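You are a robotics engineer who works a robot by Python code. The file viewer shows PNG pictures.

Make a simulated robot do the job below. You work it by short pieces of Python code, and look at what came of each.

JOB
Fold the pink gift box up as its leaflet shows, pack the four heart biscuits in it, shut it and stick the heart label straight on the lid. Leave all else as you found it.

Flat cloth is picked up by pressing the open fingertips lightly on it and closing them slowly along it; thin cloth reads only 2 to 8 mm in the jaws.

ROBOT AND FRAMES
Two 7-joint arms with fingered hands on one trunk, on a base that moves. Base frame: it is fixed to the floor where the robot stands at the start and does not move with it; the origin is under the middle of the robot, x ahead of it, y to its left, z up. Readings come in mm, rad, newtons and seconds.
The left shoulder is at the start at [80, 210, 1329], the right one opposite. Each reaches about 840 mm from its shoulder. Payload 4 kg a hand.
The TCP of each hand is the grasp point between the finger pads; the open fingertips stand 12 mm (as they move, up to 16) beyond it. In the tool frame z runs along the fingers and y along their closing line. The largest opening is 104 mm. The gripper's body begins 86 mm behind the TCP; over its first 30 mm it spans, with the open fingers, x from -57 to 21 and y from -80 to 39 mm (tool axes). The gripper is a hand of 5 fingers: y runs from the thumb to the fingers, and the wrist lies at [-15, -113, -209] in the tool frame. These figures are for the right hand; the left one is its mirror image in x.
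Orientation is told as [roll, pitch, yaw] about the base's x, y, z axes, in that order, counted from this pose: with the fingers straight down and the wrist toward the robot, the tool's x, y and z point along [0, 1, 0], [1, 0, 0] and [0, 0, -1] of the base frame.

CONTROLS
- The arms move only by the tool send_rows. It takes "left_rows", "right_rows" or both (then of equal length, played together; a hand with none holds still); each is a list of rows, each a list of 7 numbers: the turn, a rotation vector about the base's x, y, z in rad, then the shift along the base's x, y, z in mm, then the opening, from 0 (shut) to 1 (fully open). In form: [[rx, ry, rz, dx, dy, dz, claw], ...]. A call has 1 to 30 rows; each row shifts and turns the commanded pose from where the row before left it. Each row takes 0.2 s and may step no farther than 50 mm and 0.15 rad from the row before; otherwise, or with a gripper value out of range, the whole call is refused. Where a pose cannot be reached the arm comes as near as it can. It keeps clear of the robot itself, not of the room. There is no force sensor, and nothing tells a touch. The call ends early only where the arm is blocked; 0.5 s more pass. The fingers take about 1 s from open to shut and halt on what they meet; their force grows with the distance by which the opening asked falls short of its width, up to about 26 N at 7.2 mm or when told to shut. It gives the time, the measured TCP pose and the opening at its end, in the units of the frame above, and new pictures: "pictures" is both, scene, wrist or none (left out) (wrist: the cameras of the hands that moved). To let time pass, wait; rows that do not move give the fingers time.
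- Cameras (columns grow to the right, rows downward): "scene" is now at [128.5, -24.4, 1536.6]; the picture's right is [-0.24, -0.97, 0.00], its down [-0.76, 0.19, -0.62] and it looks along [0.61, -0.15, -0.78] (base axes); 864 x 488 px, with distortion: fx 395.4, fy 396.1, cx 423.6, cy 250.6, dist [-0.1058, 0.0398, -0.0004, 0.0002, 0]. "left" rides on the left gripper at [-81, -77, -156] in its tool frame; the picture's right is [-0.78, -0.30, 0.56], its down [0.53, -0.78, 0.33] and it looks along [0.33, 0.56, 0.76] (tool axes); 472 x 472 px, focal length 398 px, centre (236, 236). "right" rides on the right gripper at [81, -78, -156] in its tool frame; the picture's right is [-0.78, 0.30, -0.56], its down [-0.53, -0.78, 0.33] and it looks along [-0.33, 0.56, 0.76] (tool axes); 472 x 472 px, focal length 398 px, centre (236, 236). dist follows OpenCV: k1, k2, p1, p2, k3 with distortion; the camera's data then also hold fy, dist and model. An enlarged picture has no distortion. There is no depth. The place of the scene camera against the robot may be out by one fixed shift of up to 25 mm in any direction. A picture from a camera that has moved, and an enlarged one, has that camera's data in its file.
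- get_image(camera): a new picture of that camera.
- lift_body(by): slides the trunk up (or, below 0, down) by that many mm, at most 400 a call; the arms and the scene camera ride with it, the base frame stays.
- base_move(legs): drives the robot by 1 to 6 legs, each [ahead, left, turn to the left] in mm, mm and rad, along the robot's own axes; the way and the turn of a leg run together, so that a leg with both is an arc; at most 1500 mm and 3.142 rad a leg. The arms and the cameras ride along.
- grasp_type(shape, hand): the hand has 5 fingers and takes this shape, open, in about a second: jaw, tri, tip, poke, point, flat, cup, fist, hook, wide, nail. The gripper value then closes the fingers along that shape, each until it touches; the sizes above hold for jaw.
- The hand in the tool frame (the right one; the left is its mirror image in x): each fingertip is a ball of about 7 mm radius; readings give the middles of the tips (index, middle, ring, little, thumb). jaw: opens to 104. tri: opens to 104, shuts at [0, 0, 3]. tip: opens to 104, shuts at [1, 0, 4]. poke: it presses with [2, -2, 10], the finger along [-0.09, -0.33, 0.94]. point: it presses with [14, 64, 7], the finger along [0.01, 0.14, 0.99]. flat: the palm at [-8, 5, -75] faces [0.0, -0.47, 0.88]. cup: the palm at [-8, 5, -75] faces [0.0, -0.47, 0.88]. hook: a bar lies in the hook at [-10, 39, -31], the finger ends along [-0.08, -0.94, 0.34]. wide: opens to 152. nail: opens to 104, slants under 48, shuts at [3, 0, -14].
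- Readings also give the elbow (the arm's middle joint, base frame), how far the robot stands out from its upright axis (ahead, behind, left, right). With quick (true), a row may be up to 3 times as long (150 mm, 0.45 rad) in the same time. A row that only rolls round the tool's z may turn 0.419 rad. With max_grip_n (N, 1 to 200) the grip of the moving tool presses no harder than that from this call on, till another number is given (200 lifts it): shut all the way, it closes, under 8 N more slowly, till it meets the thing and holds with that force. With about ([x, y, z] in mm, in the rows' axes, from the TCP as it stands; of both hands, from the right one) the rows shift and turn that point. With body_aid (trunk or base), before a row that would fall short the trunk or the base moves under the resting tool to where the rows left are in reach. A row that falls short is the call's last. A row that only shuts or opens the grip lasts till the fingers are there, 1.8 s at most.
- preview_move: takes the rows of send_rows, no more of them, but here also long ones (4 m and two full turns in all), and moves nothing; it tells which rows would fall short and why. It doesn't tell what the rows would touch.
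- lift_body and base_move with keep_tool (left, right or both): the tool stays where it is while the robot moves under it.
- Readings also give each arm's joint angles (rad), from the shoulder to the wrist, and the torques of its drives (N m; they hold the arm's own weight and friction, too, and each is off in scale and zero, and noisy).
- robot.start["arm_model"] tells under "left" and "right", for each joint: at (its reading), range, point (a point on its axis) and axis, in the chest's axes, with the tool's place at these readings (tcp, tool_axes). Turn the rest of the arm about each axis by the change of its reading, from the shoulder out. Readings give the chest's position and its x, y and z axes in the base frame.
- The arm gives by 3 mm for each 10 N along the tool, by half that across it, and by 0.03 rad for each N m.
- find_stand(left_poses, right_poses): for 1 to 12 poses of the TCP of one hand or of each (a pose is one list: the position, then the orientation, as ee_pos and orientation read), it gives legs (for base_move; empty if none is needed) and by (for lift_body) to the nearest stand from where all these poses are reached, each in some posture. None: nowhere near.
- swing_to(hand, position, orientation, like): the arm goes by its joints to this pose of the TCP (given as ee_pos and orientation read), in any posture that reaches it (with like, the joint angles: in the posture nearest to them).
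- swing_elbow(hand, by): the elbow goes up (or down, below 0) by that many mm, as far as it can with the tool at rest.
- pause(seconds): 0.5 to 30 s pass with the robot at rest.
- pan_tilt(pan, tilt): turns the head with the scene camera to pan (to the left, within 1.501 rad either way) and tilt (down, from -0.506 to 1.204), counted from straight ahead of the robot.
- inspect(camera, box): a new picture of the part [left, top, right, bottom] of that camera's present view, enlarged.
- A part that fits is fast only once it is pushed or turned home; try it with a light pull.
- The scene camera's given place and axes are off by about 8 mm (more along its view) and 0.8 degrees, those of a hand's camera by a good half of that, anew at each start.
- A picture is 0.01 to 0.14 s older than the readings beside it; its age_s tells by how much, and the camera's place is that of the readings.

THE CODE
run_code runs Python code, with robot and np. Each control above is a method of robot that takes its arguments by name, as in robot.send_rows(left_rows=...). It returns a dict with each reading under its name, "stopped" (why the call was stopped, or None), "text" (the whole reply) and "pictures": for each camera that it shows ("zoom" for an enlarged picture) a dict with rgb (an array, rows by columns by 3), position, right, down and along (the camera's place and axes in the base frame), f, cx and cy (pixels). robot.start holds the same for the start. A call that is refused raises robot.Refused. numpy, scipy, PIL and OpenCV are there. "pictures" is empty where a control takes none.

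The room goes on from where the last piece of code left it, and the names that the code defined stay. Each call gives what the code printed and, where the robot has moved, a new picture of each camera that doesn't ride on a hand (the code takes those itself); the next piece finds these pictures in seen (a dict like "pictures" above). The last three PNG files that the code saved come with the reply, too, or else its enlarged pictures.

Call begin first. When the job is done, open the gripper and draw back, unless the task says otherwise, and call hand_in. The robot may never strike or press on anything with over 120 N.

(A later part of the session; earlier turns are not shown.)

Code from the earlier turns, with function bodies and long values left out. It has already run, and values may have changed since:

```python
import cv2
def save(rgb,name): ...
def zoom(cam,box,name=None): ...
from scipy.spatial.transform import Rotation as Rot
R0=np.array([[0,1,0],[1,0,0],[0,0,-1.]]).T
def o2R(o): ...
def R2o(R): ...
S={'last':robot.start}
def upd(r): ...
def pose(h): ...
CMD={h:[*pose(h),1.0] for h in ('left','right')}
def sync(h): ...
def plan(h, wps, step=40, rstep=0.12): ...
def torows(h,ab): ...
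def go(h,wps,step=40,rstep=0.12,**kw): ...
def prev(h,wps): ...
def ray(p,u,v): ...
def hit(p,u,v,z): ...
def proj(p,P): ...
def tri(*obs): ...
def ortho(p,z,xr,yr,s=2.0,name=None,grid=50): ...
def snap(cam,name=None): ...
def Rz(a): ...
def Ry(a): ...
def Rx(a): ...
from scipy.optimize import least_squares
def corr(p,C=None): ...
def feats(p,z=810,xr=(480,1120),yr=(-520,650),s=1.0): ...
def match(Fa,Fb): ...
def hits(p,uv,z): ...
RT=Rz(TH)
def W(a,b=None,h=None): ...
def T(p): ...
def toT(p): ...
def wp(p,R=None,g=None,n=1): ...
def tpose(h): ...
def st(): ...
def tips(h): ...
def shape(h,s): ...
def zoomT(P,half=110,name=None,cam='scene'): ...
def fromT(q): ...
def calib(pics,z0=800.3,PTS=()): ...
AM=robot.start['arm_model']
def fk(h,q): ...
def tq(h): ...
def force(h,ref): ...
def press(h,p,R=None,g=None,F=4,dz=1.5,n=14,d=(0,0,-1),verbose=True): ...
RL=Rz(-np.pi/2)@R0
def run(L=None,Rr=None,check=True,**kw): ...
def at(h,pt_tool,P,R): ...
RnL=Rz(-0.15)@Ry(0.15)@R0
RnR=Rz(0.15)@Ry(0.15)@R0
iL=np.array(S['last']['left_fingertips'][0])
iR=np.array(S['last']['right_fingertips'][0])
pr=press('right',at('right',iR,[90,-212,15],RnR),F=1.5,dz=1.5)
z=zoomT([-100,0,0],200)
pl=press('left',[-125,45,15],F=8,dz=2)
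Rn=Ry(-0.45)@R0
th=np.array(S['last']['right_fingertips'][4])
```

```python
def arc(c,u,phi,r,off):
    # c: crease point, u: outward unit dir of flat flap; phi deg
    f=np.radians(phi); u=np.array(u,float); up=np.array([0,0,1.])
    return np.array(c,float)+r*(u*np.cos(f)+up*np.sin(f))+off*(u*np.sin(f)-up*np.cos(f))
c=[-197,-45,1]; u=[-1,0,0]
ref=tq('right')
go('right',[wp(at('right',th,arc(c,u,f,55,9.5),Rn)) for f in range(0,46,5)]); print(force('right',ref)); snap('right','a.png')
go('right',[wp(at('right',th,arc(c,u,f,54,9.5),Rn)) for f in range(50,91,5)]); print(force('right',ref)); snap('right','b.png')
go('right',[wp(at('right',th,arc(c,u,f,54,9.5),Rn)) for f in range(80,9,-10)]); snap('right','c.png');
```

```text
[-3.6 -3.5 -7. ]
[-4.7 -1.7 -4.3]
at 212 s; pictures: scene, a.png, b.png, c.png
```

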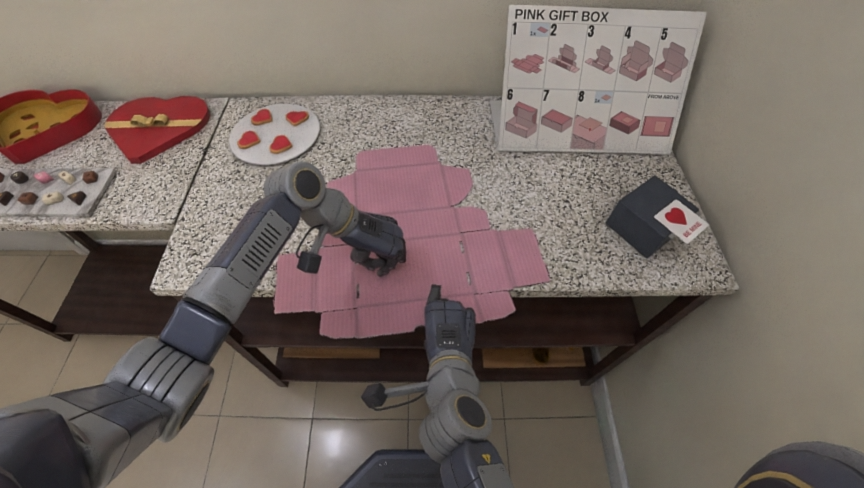

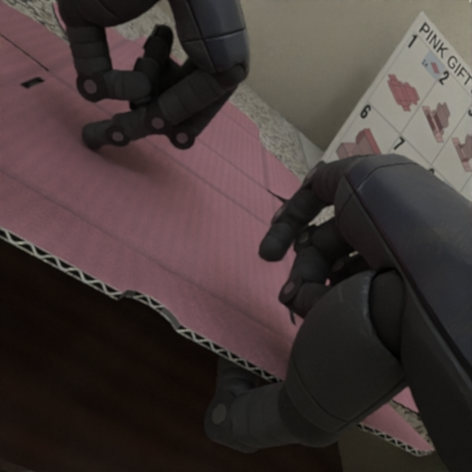

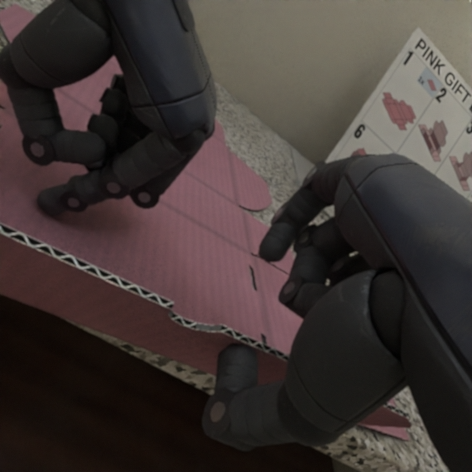

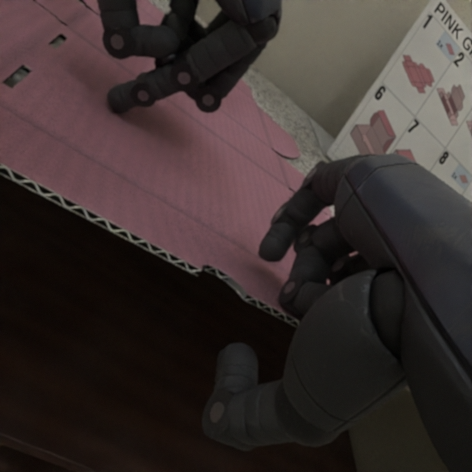

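```python
LOG={'left':[],'right':[]}
def upd(r):
    S['last']=r
    for h in ('left','right'):
        if h+'_joint angles' in r: LOG[h].append((r['t'],np.array(r[h+'_joint angles']),np.array(r[h+'_joint torques']),S.get('free_'+h,False)))
    return r
p=T(CMD['right'][0]); go('right',[wp(p+[-45,0,0]),wp(p+[-45,-60,120]),wp([-200,-300,180],R0)])
go('left',[wp([-125,45,100]),wp([-100,280,180],Rz(-0.8)@R0)])
z=zoomT([-60,0,0],220,'a.png'); ortho(z,2,(-300,230),(-300,300),2.0,'b.png',50);
```

```text
at 218 s; pictures: scene, a.png, b.png
```

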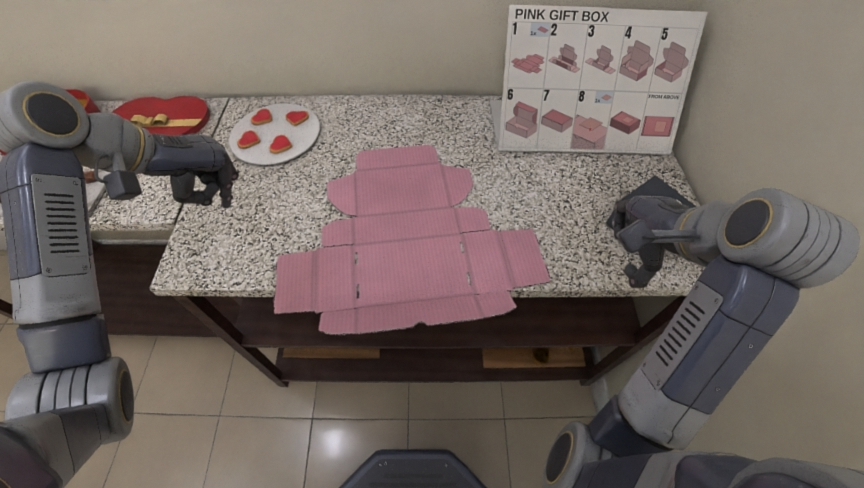

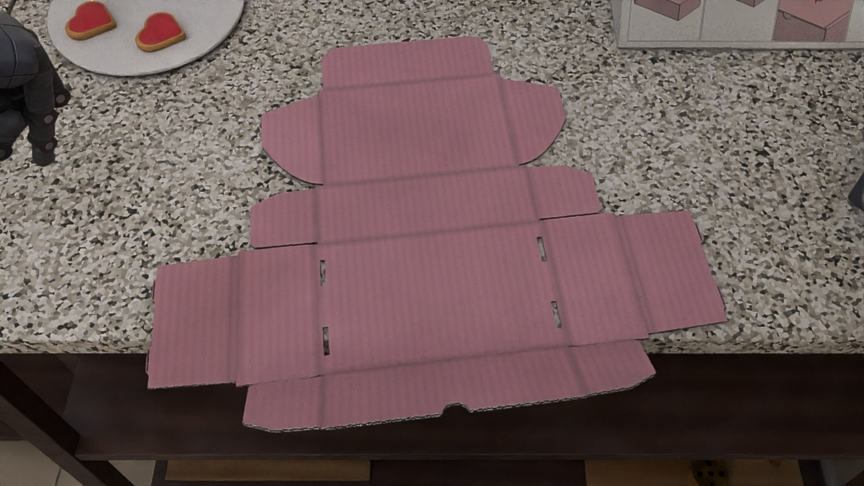

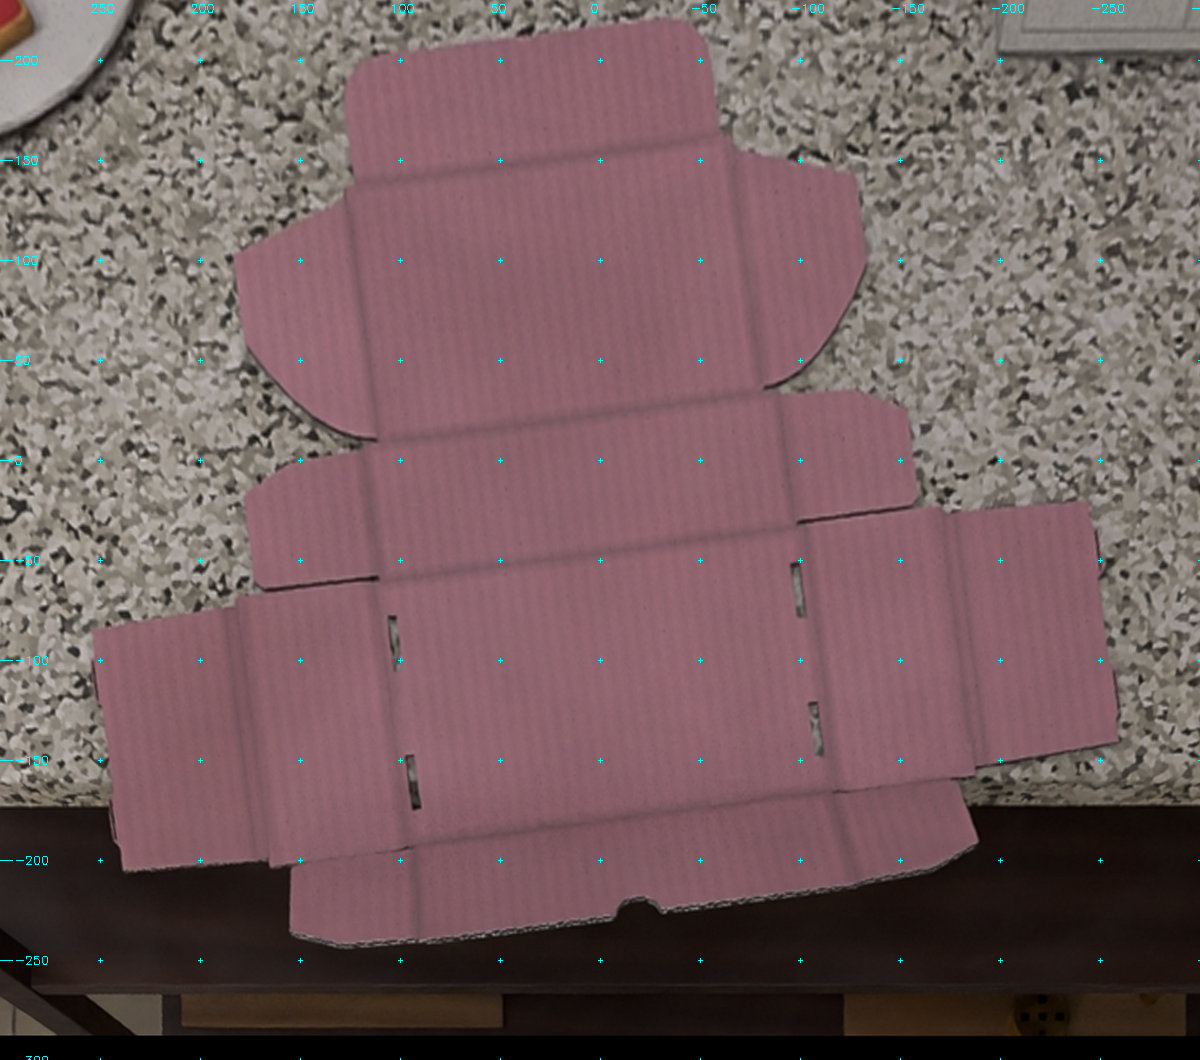

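```python
def Hm(R=np.eye(3),t=(0,0,0)):
    M=np.eye(4); M[:3,:3]=R; M[:3,3]=t; return M
def hinge(P,pt,yaw,ang): # child frame: x outward along flap, y along hinge, z inside-normal
    return P@Hm(Rz(yaw),[*pt,0])@Hm(Ry(-np.radians(ang)))
BX=dict(a=-114,b=-2,yaw=7,z=0.9,pitch=0,roll=0,F=28,B=0,FL=0,FR=0,BL=0,BR=0,SL=0,SR=0,SL2=0,SR2=0,SL3=0,SR3=0,Lid=0,LL=0,LR=0,Tk=0)
def frames(s):
    B0=Hm(Rz(np.radians(s['yaw']))@Ry(np.radians(s['pitch']))@Rx(np.radians(s['roll'])),[s['a'],s['b'],s['z']]); f={'base':B0}; pi=np.pi
    f['F']=hinge(B0,(-67,0),pi,s['F']); f['B']=hinge(B0,(67,0),0,s['B'])
    f['FL']=hinge(f['F'],(0,-105),-pi/2,s['FL']); f['FR']=hinge(f['F'],(0,105),pi/2,s['FR'])
    f['BL']=hinge(f['B'],(0,105),pi/2,s['BL']); f['BR']=hinge(f['B'],(0,-105),-pi/2,s['BR'])
    f['Lid']=hinge(f['B'],(68.5,0),0,s['Lid']); f['Tk']=hinge(f['Lid'],(129,0),0,s['Tk'])
    f['LL']=hinge(f['Lid'],(0,97),pi/2,s['LL']); f['LR']=hinge(f['Lid'],(0,-97),-pi/2,s['LR'])
    for n,sg in (('SL',1),('SR',-1)):
        f[n]=hinge(B0,(0,108*sg),sg*pi/2,s[n]); f[n+'2']=hinge(f[n],(69.5,0),0,s[n+'2']); f[n+'3']=hinge(f[n+'2'],(7,0),0,s[n+'3'])
    return f
ear=np.array([(0,2),(62,2),(62,50),(38,63),(0,66)]); lf=np.array([(0,2),(15,5),(30,15),(46,35),(59.5,58),(59.5,102),(0,122)])
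fl=np.array([1,-1])
POLY={'base':[(-67,-108),(67,-108),(67,108),(-67,108)],'F':[(0,-105),(68,-105),(68,-11),(58,0),(68,11),(68,105),(0,105)],'B':[(0,-105),(68.5,-105),(68.5,105),(0,105)],
 'FL':ear,'FR':ear*fl,'BL':ear*fl,'BR':ear,'Lid':[(0,-97),(129,-97),(129,97),(0,97)],'Tk':[(0,-92),(45,-92),(57,-87),(62,-75),(62,75),(57,87),(45,92),(0,92)],'LL':lf*fl,'LR':lf}
for n in ('SL','SR'):
    POLY[n]=[(0,-67),(69.5,-67),(69.5,67),(0,67)]; POLY[n+'2']=[(0,-64),(7,-64),(7,64),(0,64)]; POLY[n+'3']=[(0,-64),(66.5,-61),(66.5,61),(0,64)]
def bp(n,x,y,z=0,s=None):
    return (frames(s or BX)[n]@np.array([x,y,z,1.]))[:3]
def poly3(n,f): return np.array([(f[n]@np.array([x,y,0,1.]))[:3] for x,y in POLY[n]])
def overlay(p,s=None,name=None,only=None):
    f=frames(s or BX); im=np.ascontiguousarray(np.asarray(p['rgb']).astype(np.uint8)).copy()
    for n in (only or POLY):
        P=poly3(n,f)
        if ((P-p['position'])@p['along']).min()<20: continue
        cv2.polylines(im,[np.round(proj(p,P)*8).astype(np.int32)],True,(0,255,0),1,cv2.LINE_AA,3)
    if name: save(im,name)
    return im
def fitbox(obs,free,s=None):
    s=dict(s or BX)
    def res(x):
        s.update(dict(zip(free,x))); f=frames(s); out=[]
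        for p,n,xy,uv in obs:
            X=(f[n]@np.array([xy[0],xy[1],xy[2] if len(xy)>2 else 0,1.]))[:3]
            out.append((proj(p,X)[0]-uv)/p['f']*np.linalg.norm(X-p['position']))
        return np.concatenate(out)
    sol=least_squares(res,[float(s[k]) for k in free]); res(sol.x)
    print({k:round(float(s[k]),1) for k in free},'res',np.round(sol.fun,1)); BX.update(s); return s
fitbox([(z,'base',(35,101.5),(322,272)),(z,'base',(-35,101.5),(326,340)),(z,'base',(35,-101.5),(541,248)),(z,'base',(-35,-101.5),(556,314)),(z,'F',(58,0),(455,404)),(z,'FL',(62,50),(244,425)),(z,'FR',(62,-50),(655,375))],['a','b','yaw','F'])
overlay(z,name='a.png');
```

```text
{'a': -111.9, 'b': -2.7, 'yaw': 7.5, 'F': 24.8} res [ 0.7  0.2  0.2  0.1 -0.   0.4 -0.3 -0.4 -0.3  1.2 -0.2 -0.4 -0.1 -0.8]
at 218 s; pictures: a.png
```

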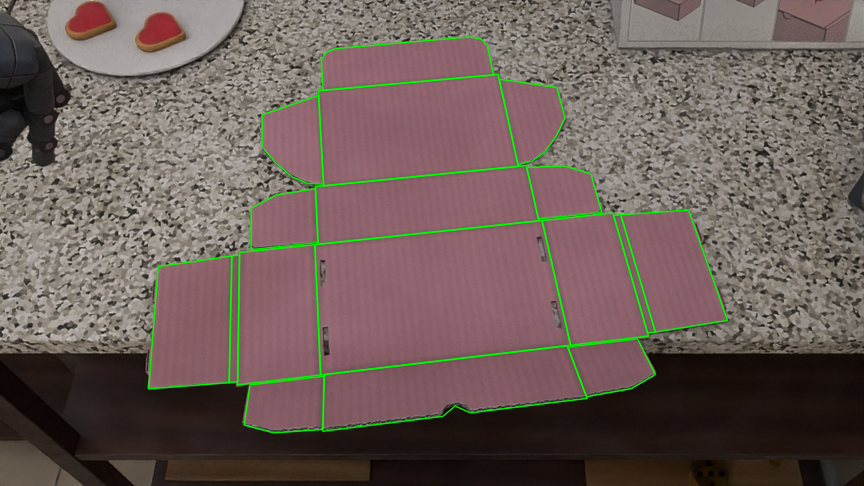

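```python
import datetime; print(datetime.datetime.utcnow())
rng=np.random.default_rng(1)
S['free_left']=S['free_right']=True
n=0
for k in range(60):
    w={}
    for h,sg in (('left',1),('right',-1)):
        R=Rz(-sg*rng.uniform(0,1.5))@Ry(rng.uniform(-0.6,0.3))@Rx(rng.uniform(-0.3,0.3))@R0
        w[h]=wp([rng.uniform(-220,-20),sg*rng.uniform(130,260),rng.uniform(110,260)],R)
    try: run(plan('left',[w['left']],50,0.15),plan('right',[w['right']],50,0.15)); n+=1
    except RuntimeError as e: print(str(e)[:80])
    if n>=22: break
S['free_left']=S['free_right']=False
def greg(h,q):
    pts,axs,tcp,Rt=fk(h,q); m=AM[h]; Rr=np.eye(3); Y=np.zeros((7,7*4+7)); g=np.array([0,0,9.81])
    Rs=[]
    for i in range(7):
        Rr=Rot.from_rotvec(axs[i]*(q[i]-m['at'][i])).as_matrix()@Rr; Rs.append(Rr)
    for i in range(7):
        for j in range(i,7):
            Y[i,4*j]=axs[i]@np.cross((pts[j]-pts[i])/1000,g)
            Y[i,4*j+1:4*j+4]=[axs[i]@np.cross(Rs[j][:,k]*0.1,g) for k in range(3)]
        Y[i,28+i]=1
    return Y
GW={}; SIG={}
def gfit():
    for h in ('left','right'):
        D=[(q,t) for _,q,t,f in LOG[h] if f]; Y=np.array([greg(h,q) for q,t in D]); Tq=np.array([t for q,t in D])
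        sig=np.array([.3,.3,.12,.15,.06,.06,.05]); sc=np.ones(7)
        for it in range(4):
            A=(Y*sc[None,:,None]/sig[None,:,None]).reshape(-1,35); b=(Tq/sig).ravel()
            w=np.linalg.solve(A.T@A+0.3*np.eye(35),A.T@b); P=Y@w
            sig=np.maximum((Tq-P*sc).std(0),0.03)
        GW[h]=w; SIG[h]=sig; print(h,len(D),sig.round(2).tolist())
gfit(); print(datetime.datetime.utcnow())
```

```text
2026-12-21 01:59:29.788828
left 22 [0.25, 0.36, 0.17, 0.47, 0.03, 0.05, 0.03]
right 22 [0.27, 0.34, 0.12, 0.17, 0.05, 0.07, 0.03]
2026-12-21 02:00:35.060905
at 266 s; pictures: scene
```

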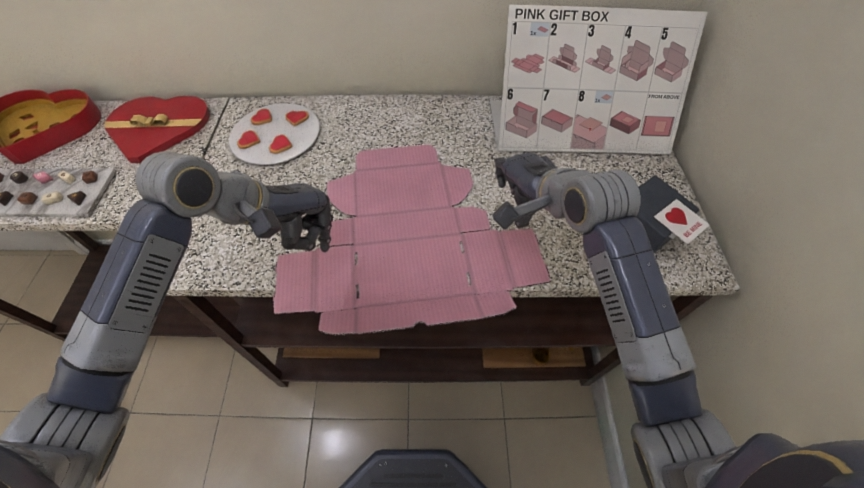

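```python
def F(h,pt=None):
    r=S['last']; q=r[h+'_joint angles']; pts,axs,tcp,Rt=fk(h,q)
    if pt is None: pt=np.zeros(3)
    elif np.isscalar(pt): pt=np.array(r[h+'_fingertips'][pt])
    J=np.cross(axs,(tcp+Rt@pt-pts)/1000); w=1/np.maximum(SIG[h],[.25,.3,.12,.2,.05,.06,.04])
    f=np.linalg.lstsq(J*w[:,None],-(tq(h)-greg(h,q)@GW[h])*w,rcond=None)[0]
    return RT.T@np.array(r['chest axes']).T@f
def press(h,p,R=None,g=None,Fm=4,dz=1.5,n=16,d=(0,0,-1),pt=None,verbose=False):
    p=np.array(p,float); d=np.array(d,float)
    go(h,[wp(p,R,g)]); f0=F(h,pt)
    for i in range(1,n+1):
        go(h,[wp(p+d*dz*i)]); f=F(h,pt); pp=tpose(h)[0]
        if verbose: print('  cmd',p+d*dz*i,'at',pp,'F',f)
        if -(f-f0)@d>Fm: break
    print('press',h,'cmd',p+d*dz*i,'at',pp,'F',f,'f0',f0)
    return p+d*dz*i
def Bw(x,y=None,z=None):
    v=np.array(x if y is None else [x,y,z],float); return Rz(np.radians(BX['yaw']))@v+[BX['a'],BX['b'],0]
def Br(R): return Rz(np.radians(BX['yaw']))@R
def toB(p): return (np.array(p,float)-[BX['a'],BX['b'],0])@Rz(np.radians(BX['yaw']))
def ft(h,i): return np.array(S['last'][h+'_fingertips'][i])
def cp(h): return T(CMD[h][0])
def cR(h): return RT.T@CMD[h][1]
go('right',[wp([-300,-200,150],R0)]); shape('right','flat'); shape('left','jaw')
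go('left',[wp(Bw(18,0,90),Br(RL)),wp(Bw(18,0,30))])
pl=press('left',Bw(18,0,18),Fm=18,dz=2,verbose=True); print(toB(tips('left')))
Rf=Br(Ry(-0.2)@R0); m=ft('right',1)
c=np.array([-67,0,1.]); u=[-1,0,0]
go('right',[wp(at('right',m,Bw(-170,0,60),Rf),Rf),wp(at('right',m,Bw(-160,0,13),Rf)),wp(at('right',m,Bw(arc(c,u,23,50,8.5)),Rf),None,None,3)]); print(toB(tips('right')),F('right',1))
snap('right','a.png');
```

```text
cmd [-94.1  -0.3  16. ] at [-96.2   2.1  17.7] F [-0.4  1.   1.5]
  cmd [-94.1  -0.3  14. ] at [-93.1   1.7  14.9] F [-0.1  1.1  0.9]
  cmd [-94.1  -0.3  12. ] at [-93.    1.7  14.4] F [0.  0.9 2.5]
  cmd [-94.1  -0.3  10. ] at [-94.3   2.   14.1] F [0.2 1.3 5.5]
  cmd [-94.1  -0.3   8. ] at [-94.5   2.1  13.6] F [0.6 1.6 8.5]
  cmd [-94.1  -0.3   6. ] at [-94.    1.5  13.6] F [-0.2  3.1 13.6]
  cmd [-94.1  -0.3   4. ] at [-93.7   1.5  11.1] F [ 0.5  2.8 16.5]
WARN left err [0.5 1.4 9. ]
  cmd [-94.1  -0.3   2. ] at [-93.6   1.   11. ] F [-0.7  4.9 19.6]
press left cmd [-94.1  -0.3   2. ] at [-93.6   1.   11. ] F [-0.7  4.9 19.6] f0 [-0.3  0.9  1.1]
[[ 12.4 -54.4   9.2]
 [ 29.5 -56.7   8.8]
 [ 45.2 -58.6  12.6]
 [ 62.6 -55.1  32.3]
 [ 18.9  60.4   7.7]]
Traceback (most recent call last):
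  File "code38", line 30, in <module>
    go('right',[wp(at('right',m,Bw(-170,0,60),Rf),Rf),wp(at('right',m,Bw(-160,0,13),Rf)),wp(at('right',m,Bw(arc(c,u,23,50,8.5)),Rf),None,None,3)]); print(toB(tips('right')),F('right',1))
    ~~^^^^^^^^^^^^^^^^^^^^^^^^^^^^^^^^^^^^^^^^^^^^^^^^^^^^^^^^^^^^^^^^^^^^^^^^^^^^^^^^^^^^^^^^^^^^^^^^^^^^^^^^^^^^^^^^^^^^^^^^^^^^^^^^^^^^^^^^^^^^
  File "code4", line 60, in go
    return run(L=ab,**kw) if h=='left' else run(Rr=ab,**kw)
                                            ~~~^^^^^^^^^^^^
  File "code22", line 12, in run
    if 'fall short' in t or 'every row' not in t: raise RuntimeError(t[:700])
                                                  ^^^^^^^^^^^^^^^^^^^^^^^^^^^
RuntimeError: right hand would fall short: row 1, 2, 3, 4, 5, 6 (row 1: the arm would meet the robot's body; short by 38.0 mm and 0.035 rad; another posture of the arm reaches the last pose; with body_aid the robot looks for a place from which the rows are in reach)
right fingertips at the last pose, as now bent (base frame): [[493.0, 38.0, 815.0], [509.0, 20.0, 814.0], [506.0, -3.0, 816.0], [490.0, -32.0, 824.0], [444.0, 54.0, 830.0]]
at 277 s; pictures: scene
```

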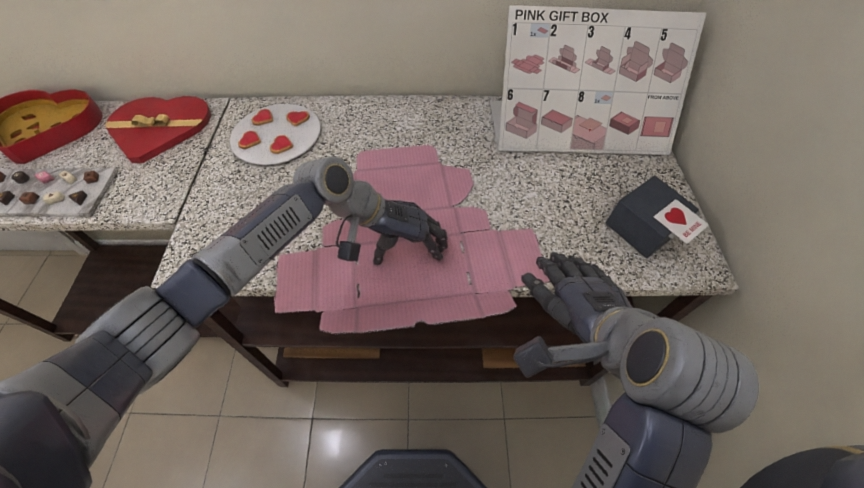

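```python
def run(L=None,Rr=None,check=True,**kw):
    n=max(len(L) if L else 0,len(Rr) if Rr else 0)
    if L: L=L+[L[-1]]*(n-len(L))
    if Rr: Rr=Rr+[Rr[-1]]*(n-len(Rr))
    for i in range(0,n,30):
        a={}
        if L: a['left_rows']=torows('left',L[i:i+30])
        if Rr: a['right_rows']=torows('right',Rr[i:i+30])
        if check:
            t=robot.preview_move(**a)['text']
            if 'fall short' in t or 'every row' not in t: raise RuntimeError(t.split('\n')[0][:500])
        r=upd(robot.send_rows(**a,**kw))
        if L: CMD['left']=list(L[i:i+30][-1])
        if Rr: CMD['right']=list(Rr[i:i+30][-1])
        if r['stopped']:
            if L: sync('left')
            if Rr: sync('right')
            raise RuntimeError('STOPPED '+str(r['stopped']))
        for h,x in (('left',L),('right',Rr)):
            if x and np.linalg.norm(pose(h)[0]-CMD[h][0])>12: print('WARN',h,'err',T(pose(h)[0])-T(CMD[h][0]))
    return r
shape('right','nail'); Rn=Br(Ry(-0.3)@R0)
go('right',[wp(Bw(-130,-75,110),Rn,0.42),wp(None,None,0.42,2)]); th=ft('right',4)
c=np.array([-67,-70,1.])
go('right',[wp(at('right',th,Bw(-155,-70,60),Rn)),wp(at('right',th,Bw(-150,-70,10),Rn)),wp(at('right',th,Bw(arc(c,u,20,55,9.5)),Rn),None,None,3)]); print(toB(tips('right'))[[0,4]],F('right',4))
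for f in range(30,101,10):
    go('right',[wp(at('right',th,Bw(arc(c,u,f,55,9.5)),Rn),None,None,2)]); print(f,toB(tips('right'))[4],arc(c,u,f,55,9.5),F('right',4),F('left'))
z=zoomT(Bw(-30,0,30),130,'a.png'); overlay(z,dict(BX,F=100),'a.png'); snap('right','b.png');
```

```text
Traceback (most recent call last):
  File "code39", line 24, in <module>
    go('right',[wp(Bw(-130,-75,110),Rn,0.42),wp(None,None,0.42,2)]); th=ft('right',4)
    ~~^^^^^^^^^^^^^^^^^^^^^^^^^^^^^^^^^^^^^^^^^^^^^^^^^^^^^^^^^^^^^
  File "code4", line 60, in go
    return run(L=ab,**kw) if h=='left' else run(Rr=ab,**kw)
                                            ~~~^^^^^^^^^^^^
  File "code39", line 12, in run
    if 'fall short' in t or 'every row' not in t: raise RuntimeError(t.split('\n')[0][:500])
                                                  ^^^^^^^^^^^^^^^^^^^^^^^^^^^^^^^^^^^^^^^^^^
RuntimeError: right hand would fall short: row 1 (row 1: the arm would meet the robot's body; short by 33.0 mm and 0.087 rad; another posture of the arm reaches the last pose; with body_aid the robot looks for a place from which the rows are in reach)
at 280 s; pictures: scene
```

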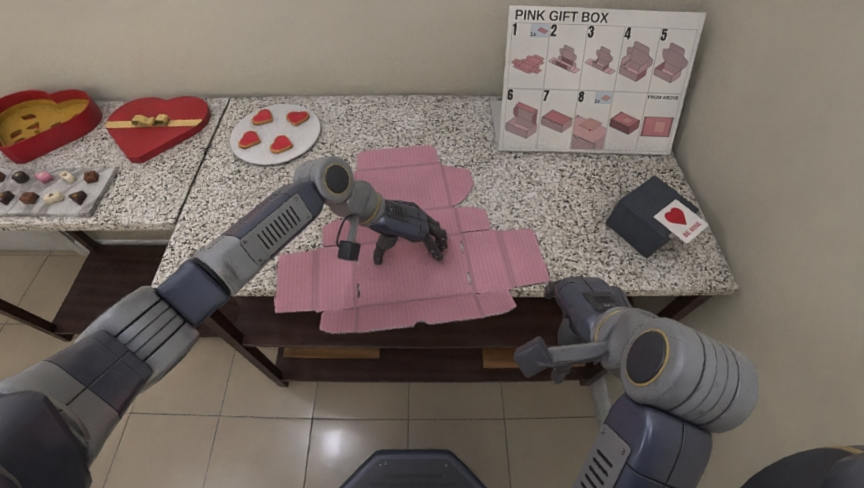

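```python
def js():
    r=S['last']
    for h in ('left','right'): print(h,r[h+'_joint angles'],'elbow',T(r[h+'_elbow']))
    print('chest',T(r['chest position']),'out',r['stands out'])
js()
r=upd(robot.swing_elbow(hand='right',by=60)); js(); st()
print(prev('right',[wp(Bw(-130,-75,110),Rn,0.42)])[:200])
```

```text
left [0.311, 0.796, -1.114, 1.016, 1.272, -1.077, -1.059] elbow [-343.5  288.9  232.6]
right [1.0, -0.49, -0.768, 2.506, -0.098, -1.522, -0.426] elbow [-628.5  -87.6  191.8]
chest [-615.1    0.7  448.8] out [585.0, 270.0, 369.0, 298.0]
left [0.312, 0.796, -1.114, 1.018, 1.274, -1.077, -1.061] elbow [-343.7  289.9  232.3]
right [1.0, -0.489, -0.768, 2.506, -0.098, -1.522, -0.426] elbow [-630.4  -87.8  187.7]
chest [-615.1    0.7  448.8] out [585.0, 270.0, 369.0, 298.0]
left T [-94.    1.8  11.3] ori [0.006, -0.027, -1.443] gap 94.3 jaw | err [0.1 2.1 9.3] rot err 0.028
right T [-301.6 -199.   151.2] ori [-0.003, -0.001, -0.001] gap 91.3 nail | err [-1.6  1.   1.2] rot err 0.003
t 282.8 stopped None
right hand would fall short: row 1 (row 1: the arm would meet the robot's body; short by 133.0 mm and 0.332 rad; another posture of the arm reaches the last pose; with body_aid the robot looks for a p
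at 283 s; pictures: scene
```

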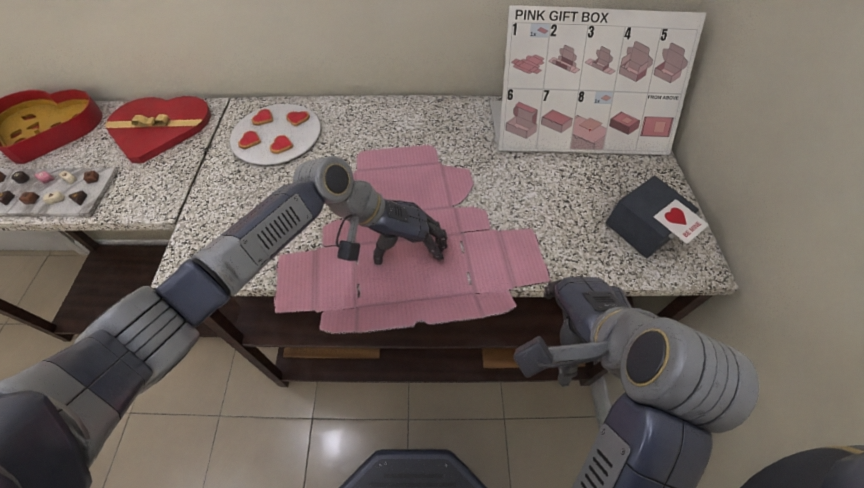

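```python
def ik(h,p,R,q0,wq=0.3):
    r=S['last']; C=np.array(r['chest axes']).T; c0=np.array(r['chest position'])
    pt=C.T@(W(p)-c0); Rt=C.T@RT@R; rg=np.array(AM[h]['range']); q0=np.clip(np.array(q0,float),rg[:,0]+.02,rg[:,1]-.02)
    def res(q):
        _,_,t,Rr=fk(h,q); return np.concatenate([(t-pt)/2,Rot.from_matrix(Rr@Rt.T).as_rotvec()*100,(q-q0)*wq])
    s=least_squares(res,q0,bounds=(rg[:,0]+.01,rg[:,1]-.01)); pts=fk(h,s.x)[0]
    return s.x,np.linalg.norm(s.fun[:6]),T(c0+C@pts[3])
def swing(h,p,R,like):
    r=upd(robot.swing_to(hand=h,position=W(p).tolist(),orientation=R2o(RT@R).tolist(),like=[float(x) for x in like])); sync(h); return r
q,e,el=ik('right',[-230,-230,200],Rz(0.2)@R0,[0.3,0.4,0.5,2.0,0.3,-1.8,-0.4]); print(q.round(2).tolist(),e,el)
go('right',[wp([-270,-230,200],None)])
swing('right',[-230,-230,200],Rz(0.2)@R0,q); js(); st()
```

```text
[0.04, 0.24, 0.27, 2.29, 0.26, -1.94, -0.35] 0.000555710374174534 [-484.  -205.8  153.6]
left [0.314, 0.798, -1.114, 1.023, 1.271, -1.08, -1.054] elbow [-342.4  291.5  230.4]
right [0.096, 0.239, 0.202, 2.299, 0.26, -1.946, -0.333] elbow [-482.3 -209.8  155.1]
chest [-614.9    0.5  448.4] out [585.0, 270.0, 369.0, 311.0]
left T [-93.8   1.5  11.4] ori [0.007, -0.024, -1.443] gap 94.3 jaw | err [0.3 1.8 9.4] rot err 0.025
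right T [-229.9 -230.4  199. ] ori [-0.004, 0.005, 0.197] gap 91.3 nail | err [0. 0. 0.] rot err 0.000
t 289.0 stopped None
at 289 s; pictures: scene
```

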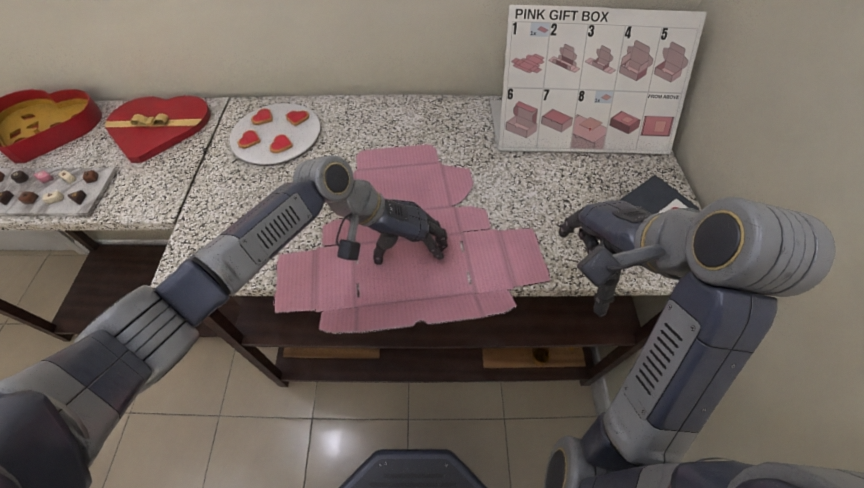

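```python
go('right',[wp(Bw(-130,-75,110),Rn,0.42),wp(None,None,0.42,2)]); th=ft('right',4)
c=np.array([-67,-70,1.])
go('right',[wp(at('right',th,Bw(-155,-70,60),Rn)),wp(at('right',th,Bw(-150,-70,10),Rn)),wp(at('right',th,Bw(arc(c,u,20,55,9.5)),Rn),None,None,3)]); print(toB(tips('right'))[[0,4]],F('right',4))
for f in range(30,101,10):
    go('right',[wp(at('right',th,Bw(arc(c,u,f,55,9.5)),Rn),None,None,2)]); print(f,toB(tips('right'))[4],arc(c,u,f,55,9.5),F('right',4),F('left'))
z=zoomT(Bw(-30,0,30),130,'a.png'); overlay(z,dict(BX,F=100),'a.png'); snap('right','b.png');
```

```text
[[ -67.7  -69.9   27.4]
 [-125.1  -70.8   12. ]] [-0.7  0.2  0.5]
30 [-123.6  -71.    20. ] [-119.4  -70.    20.3] [-0.2 -0.3  0.6] [-1.4  5.6 19.9]
40 [-117.9  -70.9   29.6] [-115.2  -70.    29.1] [-1.2  0.3 -0.7] [-1.2  5.4 19.7]
50 [-111.4  -70.9   34.7] [-109.6  -70.    37. ] [-1.3 -0.4 -1.3] [-1.3  5.2 19.5]
60 [-107.2  -70.2   41.9] [-102.7  -70.    43.9] [-2.1 -1.6 -2.7] [-1.2  5.5 20.1]
70 [-98.9 -71.1  49.5] [-94.7 -70.   49.4] [-2.4 -1.2 -3.8] [-1.3  6.1 19.8]
80 [-88.2 -69.6  54.1] [-85.9 -70.   53.5] [-3.4 -0.9 -2.8] [-0.6  5.2 19.1]
90 [-80.8 -70.5  56.7] [-76.5 -70.   56. ] [-3.7 -0.6 -2.5] [ 0.4  4.3 20. ]
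100 [-70.4 -70.   57. ] [-66.8 -70.   56.8] [-5.4 -1.1 -0.9] [ 0.3  4.3 19.4]
at 304 s; pictures: scene, a.png, b.png
```

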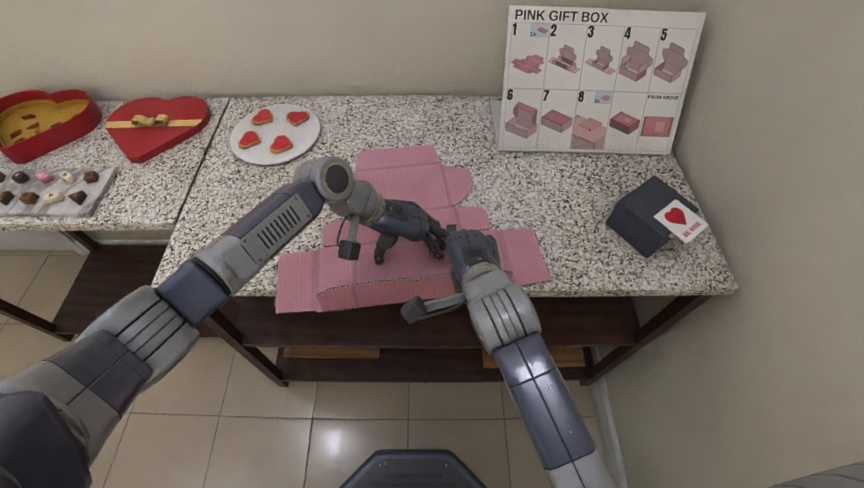

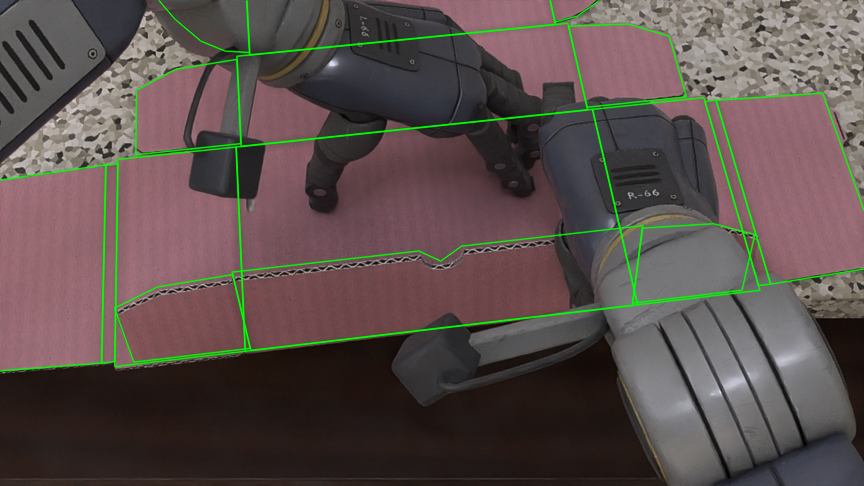

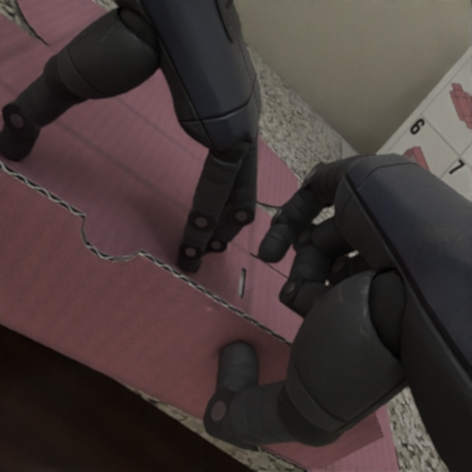

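```python
from scipy.ndimage import map_coordinates
def pinkmap(p):
    if 'pk' not in p:
        im=cv2.GaussianBlur(np.asarray(p['rgb']).astype(np.float32),(0,0),0.8)
        p['pk']=np.clip(((im[...,0]-im[...,1])/(im[...,0]+im[...,1]+20)-0.05)/0.09,0,1)
    return p['pk']
FREE={'F':[1,4],'FL':[0,1,2,3],'FR':[0,1,2,3],'BL':[0,1,2,3],'BR':[0,1,2,3],'Tk':[0,1,2,3,4,5,6],'LL':[0,1,2,3,4,5],'LR':[0,1,2,3,4,5],'SL':[0,2],'SR':[0,2],'SL3':[0,1,2],'SR3':[0,1,2]}
def esamp(n,d=3.0):
    P=np.array(POLY[n],float); c=P.mean(0); A=[];Bi=[]
    for i in FREE[n]:
        a,b=P[i],P[(i+1)%len(P)]; L=np.linalg.norm(b-a); t=(b-a)/L; nn=np.array([-t[1],t[0]]); nn*=np.sign(nn@(c-a))
        for s in np.arange(2,L-1,4): A.append(a+t*s); Bi.append(a+t*s+nn*d)
    h=lambda X: np.c_[np.array(X),np.zeros(len(X)),np.ones(len(X))]
    return h(A),h(Bi)
ES={n:esamp(n) for n in FREE}
def escore(pics,s,panels):
    f=frames(s); tot=0;cnt=0
    for n in panels:
        A,Bi=ES[n]; A=(A@f[n].T)[:,:3]; Bi=(Bi@f[n].T)[:,:3]
        for p in pics:
            pk=pinkmap(p); ua=proj(p,A); ub=proj(p,Bi); H_,W_=pk.shape
            ok=(ua[:,0]>3)&(ua[:,0]<W_-3)&(ua[:,1]>3)&(ua[:,1]<H_-3)&((A-p['position'])@p['along']>20)
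            va=map_coordinates(pk,ua.T[::-1],order=1,mode='nearest'); vb=map_coordinates(pk,ub.T[::-1],order=1,mode='nearest')
            tot+=((vb-va)*ok).sum(); cnt+=len(A)
    return tot/cnt
def scan(pics,key,lo,hi,panels,step=1.0,setit=True):
    xs=np.arange(lo,hi+1e-6,step); sc=np.array([escore(pics,dict(BX,**{key:x}),panels) for x in xs]); b=float(xs[sc.argmax()])
    if setit: BX[key]=b
    return b,round(float(sc.max()),2)
print('held',scan([z],'F',60,130,['F','FL']))
go('right',[wp(at('right',th,Bw(arc(c,u,f,55,9.5)),Rn)) for f in range(90,34,-10)])
z=zoomT(Bw(-30,0,30),130); w=toT(snap('right')); print('free',scan([z],'F',20,100,['F','FL']),scan([w],'F',20,100,['F','FL']))
upd(robot.pause(seconds=15))
z=zoomT(Bw(-30,0,30),130); w=toT(snap('right')); print('15s later',scan([z],'F',20,100,['F','FL']),scan([w],'F',20,100,['F','FL']))
overlay(z,name='a.png'); overlay(w,name='b.png');
```

```text
held (96.0, 0.51)
free (55.0, 0.24) (52.0, 0.16)
15s later (55.0, 0.24) (52.0, 0.16)
at 323 s; pictures: scene, a.png, b.png
```

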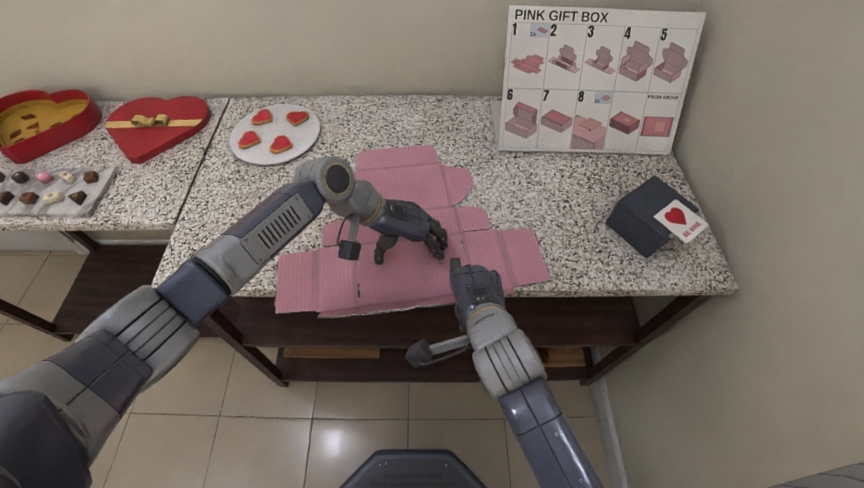

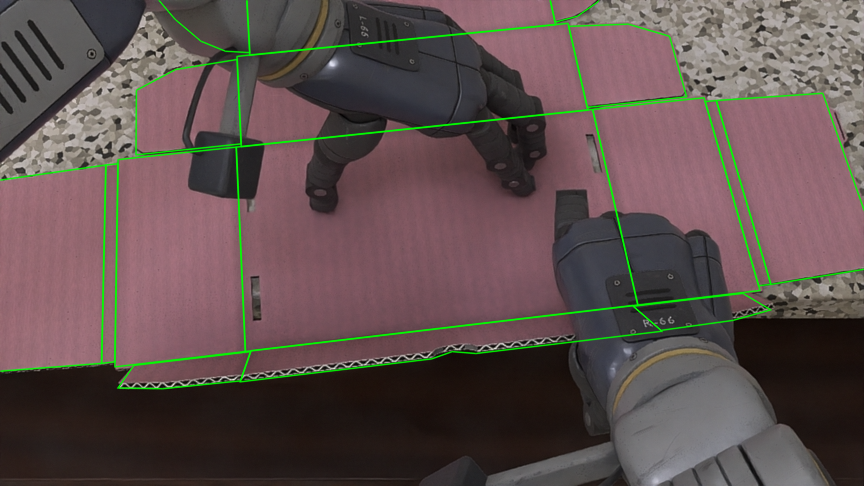

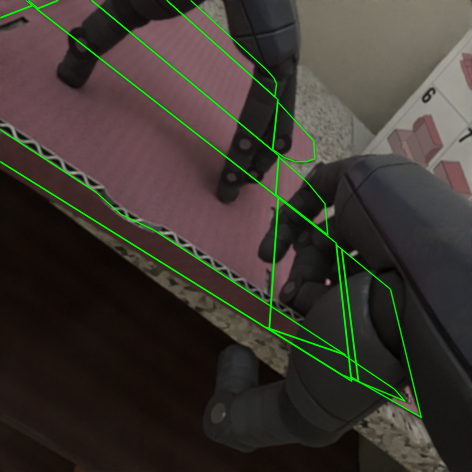

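```python
c=np.array([-67,-93,1.])
go('right',[wp(at('right',th,Bw(arc(c,u,40,55,9.5)),Rn))]+[wp(at('right',th,Bw(arc(c,u,f,55,9.5)),Rn)) for f in range(45,116,7)]); print(F('right',4),F('left'))
go('right',[wp(at('right',th,Bw(arc(c,u,f,55,9.5)),Rn)) for f in (120,125,130)]); print(F('right',4),F('left'))
z=zoomT(Bw(-30,0,30),130); print('held',scan([z],'F',100,150,['F','FL'])); overlay(z,name='a.png')
go('right',[wp(at('right',th,Bw(arc(c,u,f,55,9.5)),Rn)) for f in range(120,69,-10)])
z=zoomT(Bw(-30,0,30),130); w=toT(snap('right')); print('free',scan([w],'F',60,120,['F','FL']),scan([z],'F',60,120,['F','FL']))
overlay(z,name='b.png');
```

```text
[-4.7 -0.5  0.2] [ 0.   4.7 20. ]
[-6.1 -0.8  2.1] [ 0.7  3.1 19. ]
held (132.0, 0.09)
free (79.0, 0.27) (79.0, 0.34)
at 332 s; pictures: scene, a.png, b.png
```

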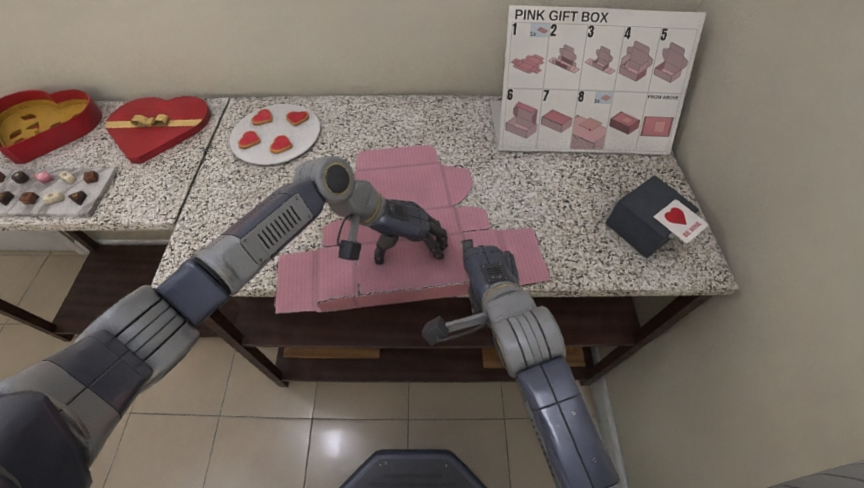

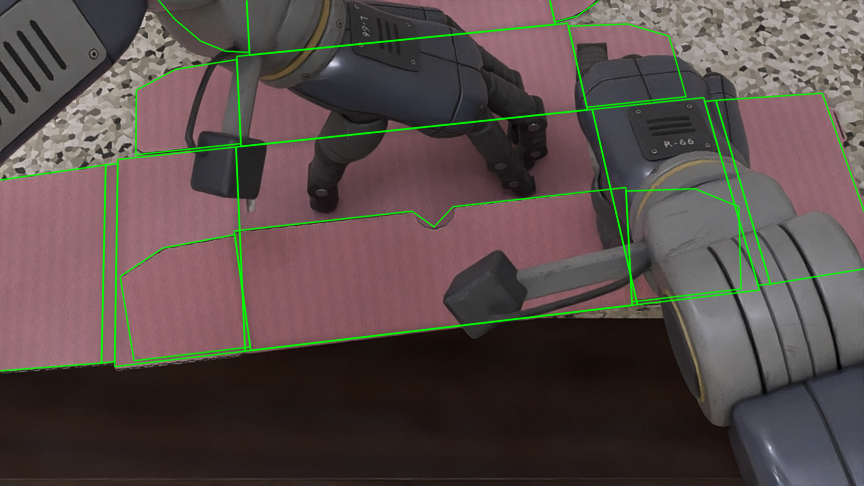

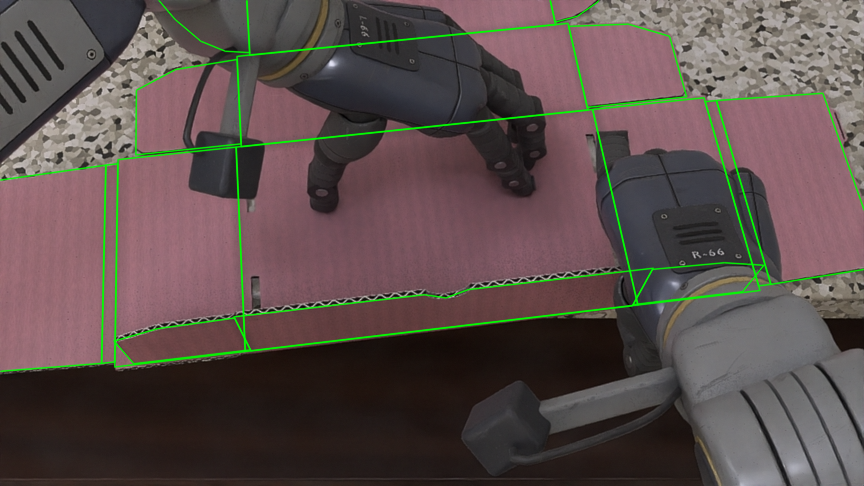

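```python
go('right',[wp(at('right',th,Bw(arc(c,u,f,55,9.5)),Rn)) for f in (80,90,100,110,120,128,134,139,143)]); print(F('right',4),F('left'))
z=zoomT(Bw(-30,0,30),130); print('held',scan([z],'F',120,170,['F','FL'])); overlay(z,name='a.png')
go('right',[wp(at('right',th,Bw(arc(c,u,f,55,9.5)),Rn)) for f in range(135,74,-10)])
z=zoomT(Bw(-30,0,30),130); w=toT(snap('right')); print('free',scan([w],'F',60,120,['F','FL']),scan([z],'F',60,120,['F','FL']))
overlay(z,name='b.png');
```

```text
[-10.   -1.9   5.7] [ 1.8  3.6 19.1]
held (152.0, 0.01)
free (101.0, 0.23) (99.0, 0.26)
at 340 s; pictures: scene, a.png, b.png
```

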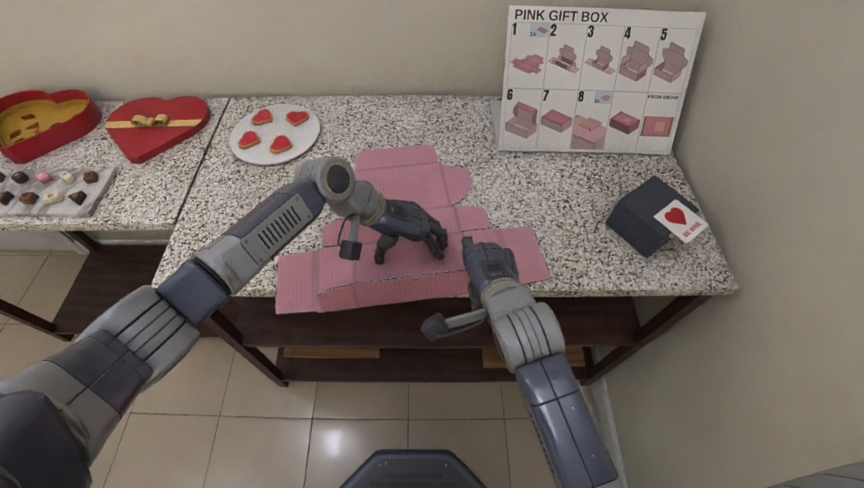

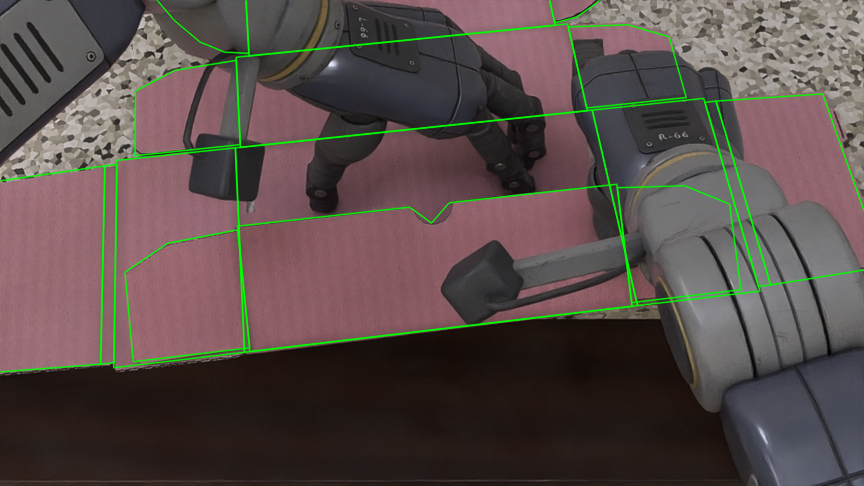

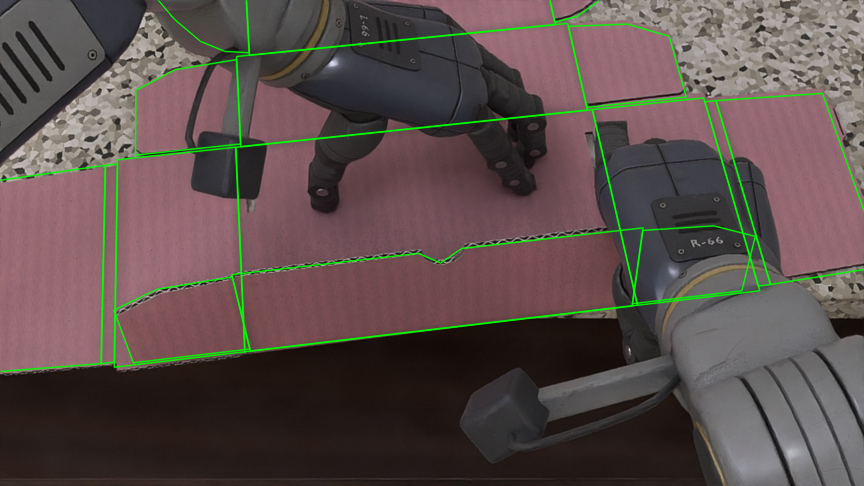

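```python
ix=ft('right',0); c=np.array([-67,-70,1.])
def wallF():
    z=zoomT(Bw(-30,0,30),130); w=toT(snap('right')); print('free',scan([w],'F',40,120,['F','FL']),scan([z],'F',40,120,['F','FL'])); return z
go('right',[wp(at('right',ix,Bw(arc(c,u,110,61,-9.5)),Rn))]+[wp(at('right',ix,Bw(arc(c,u,f,61,-9.5)),Rn)) for f in (100,90,80,70,65,60)]); print(F('right',0)); z=wallF(); overlay(z,name='a.png')
go('right',[wp(at('right',ix,Bw(arc(c,u,f,61,-9.5)),Rn)) for f in (70,80,90,100,110)]); z=wallF()
overlay(z,name='b.png');
```

```text
[1.4 0.6 0.5]
free (61.0, 0.21) (62.0, 0.02)
free (101.0, 0.22) (102.0, 0.26)
at 346 s; pictures: scene, a.png, b.png
```

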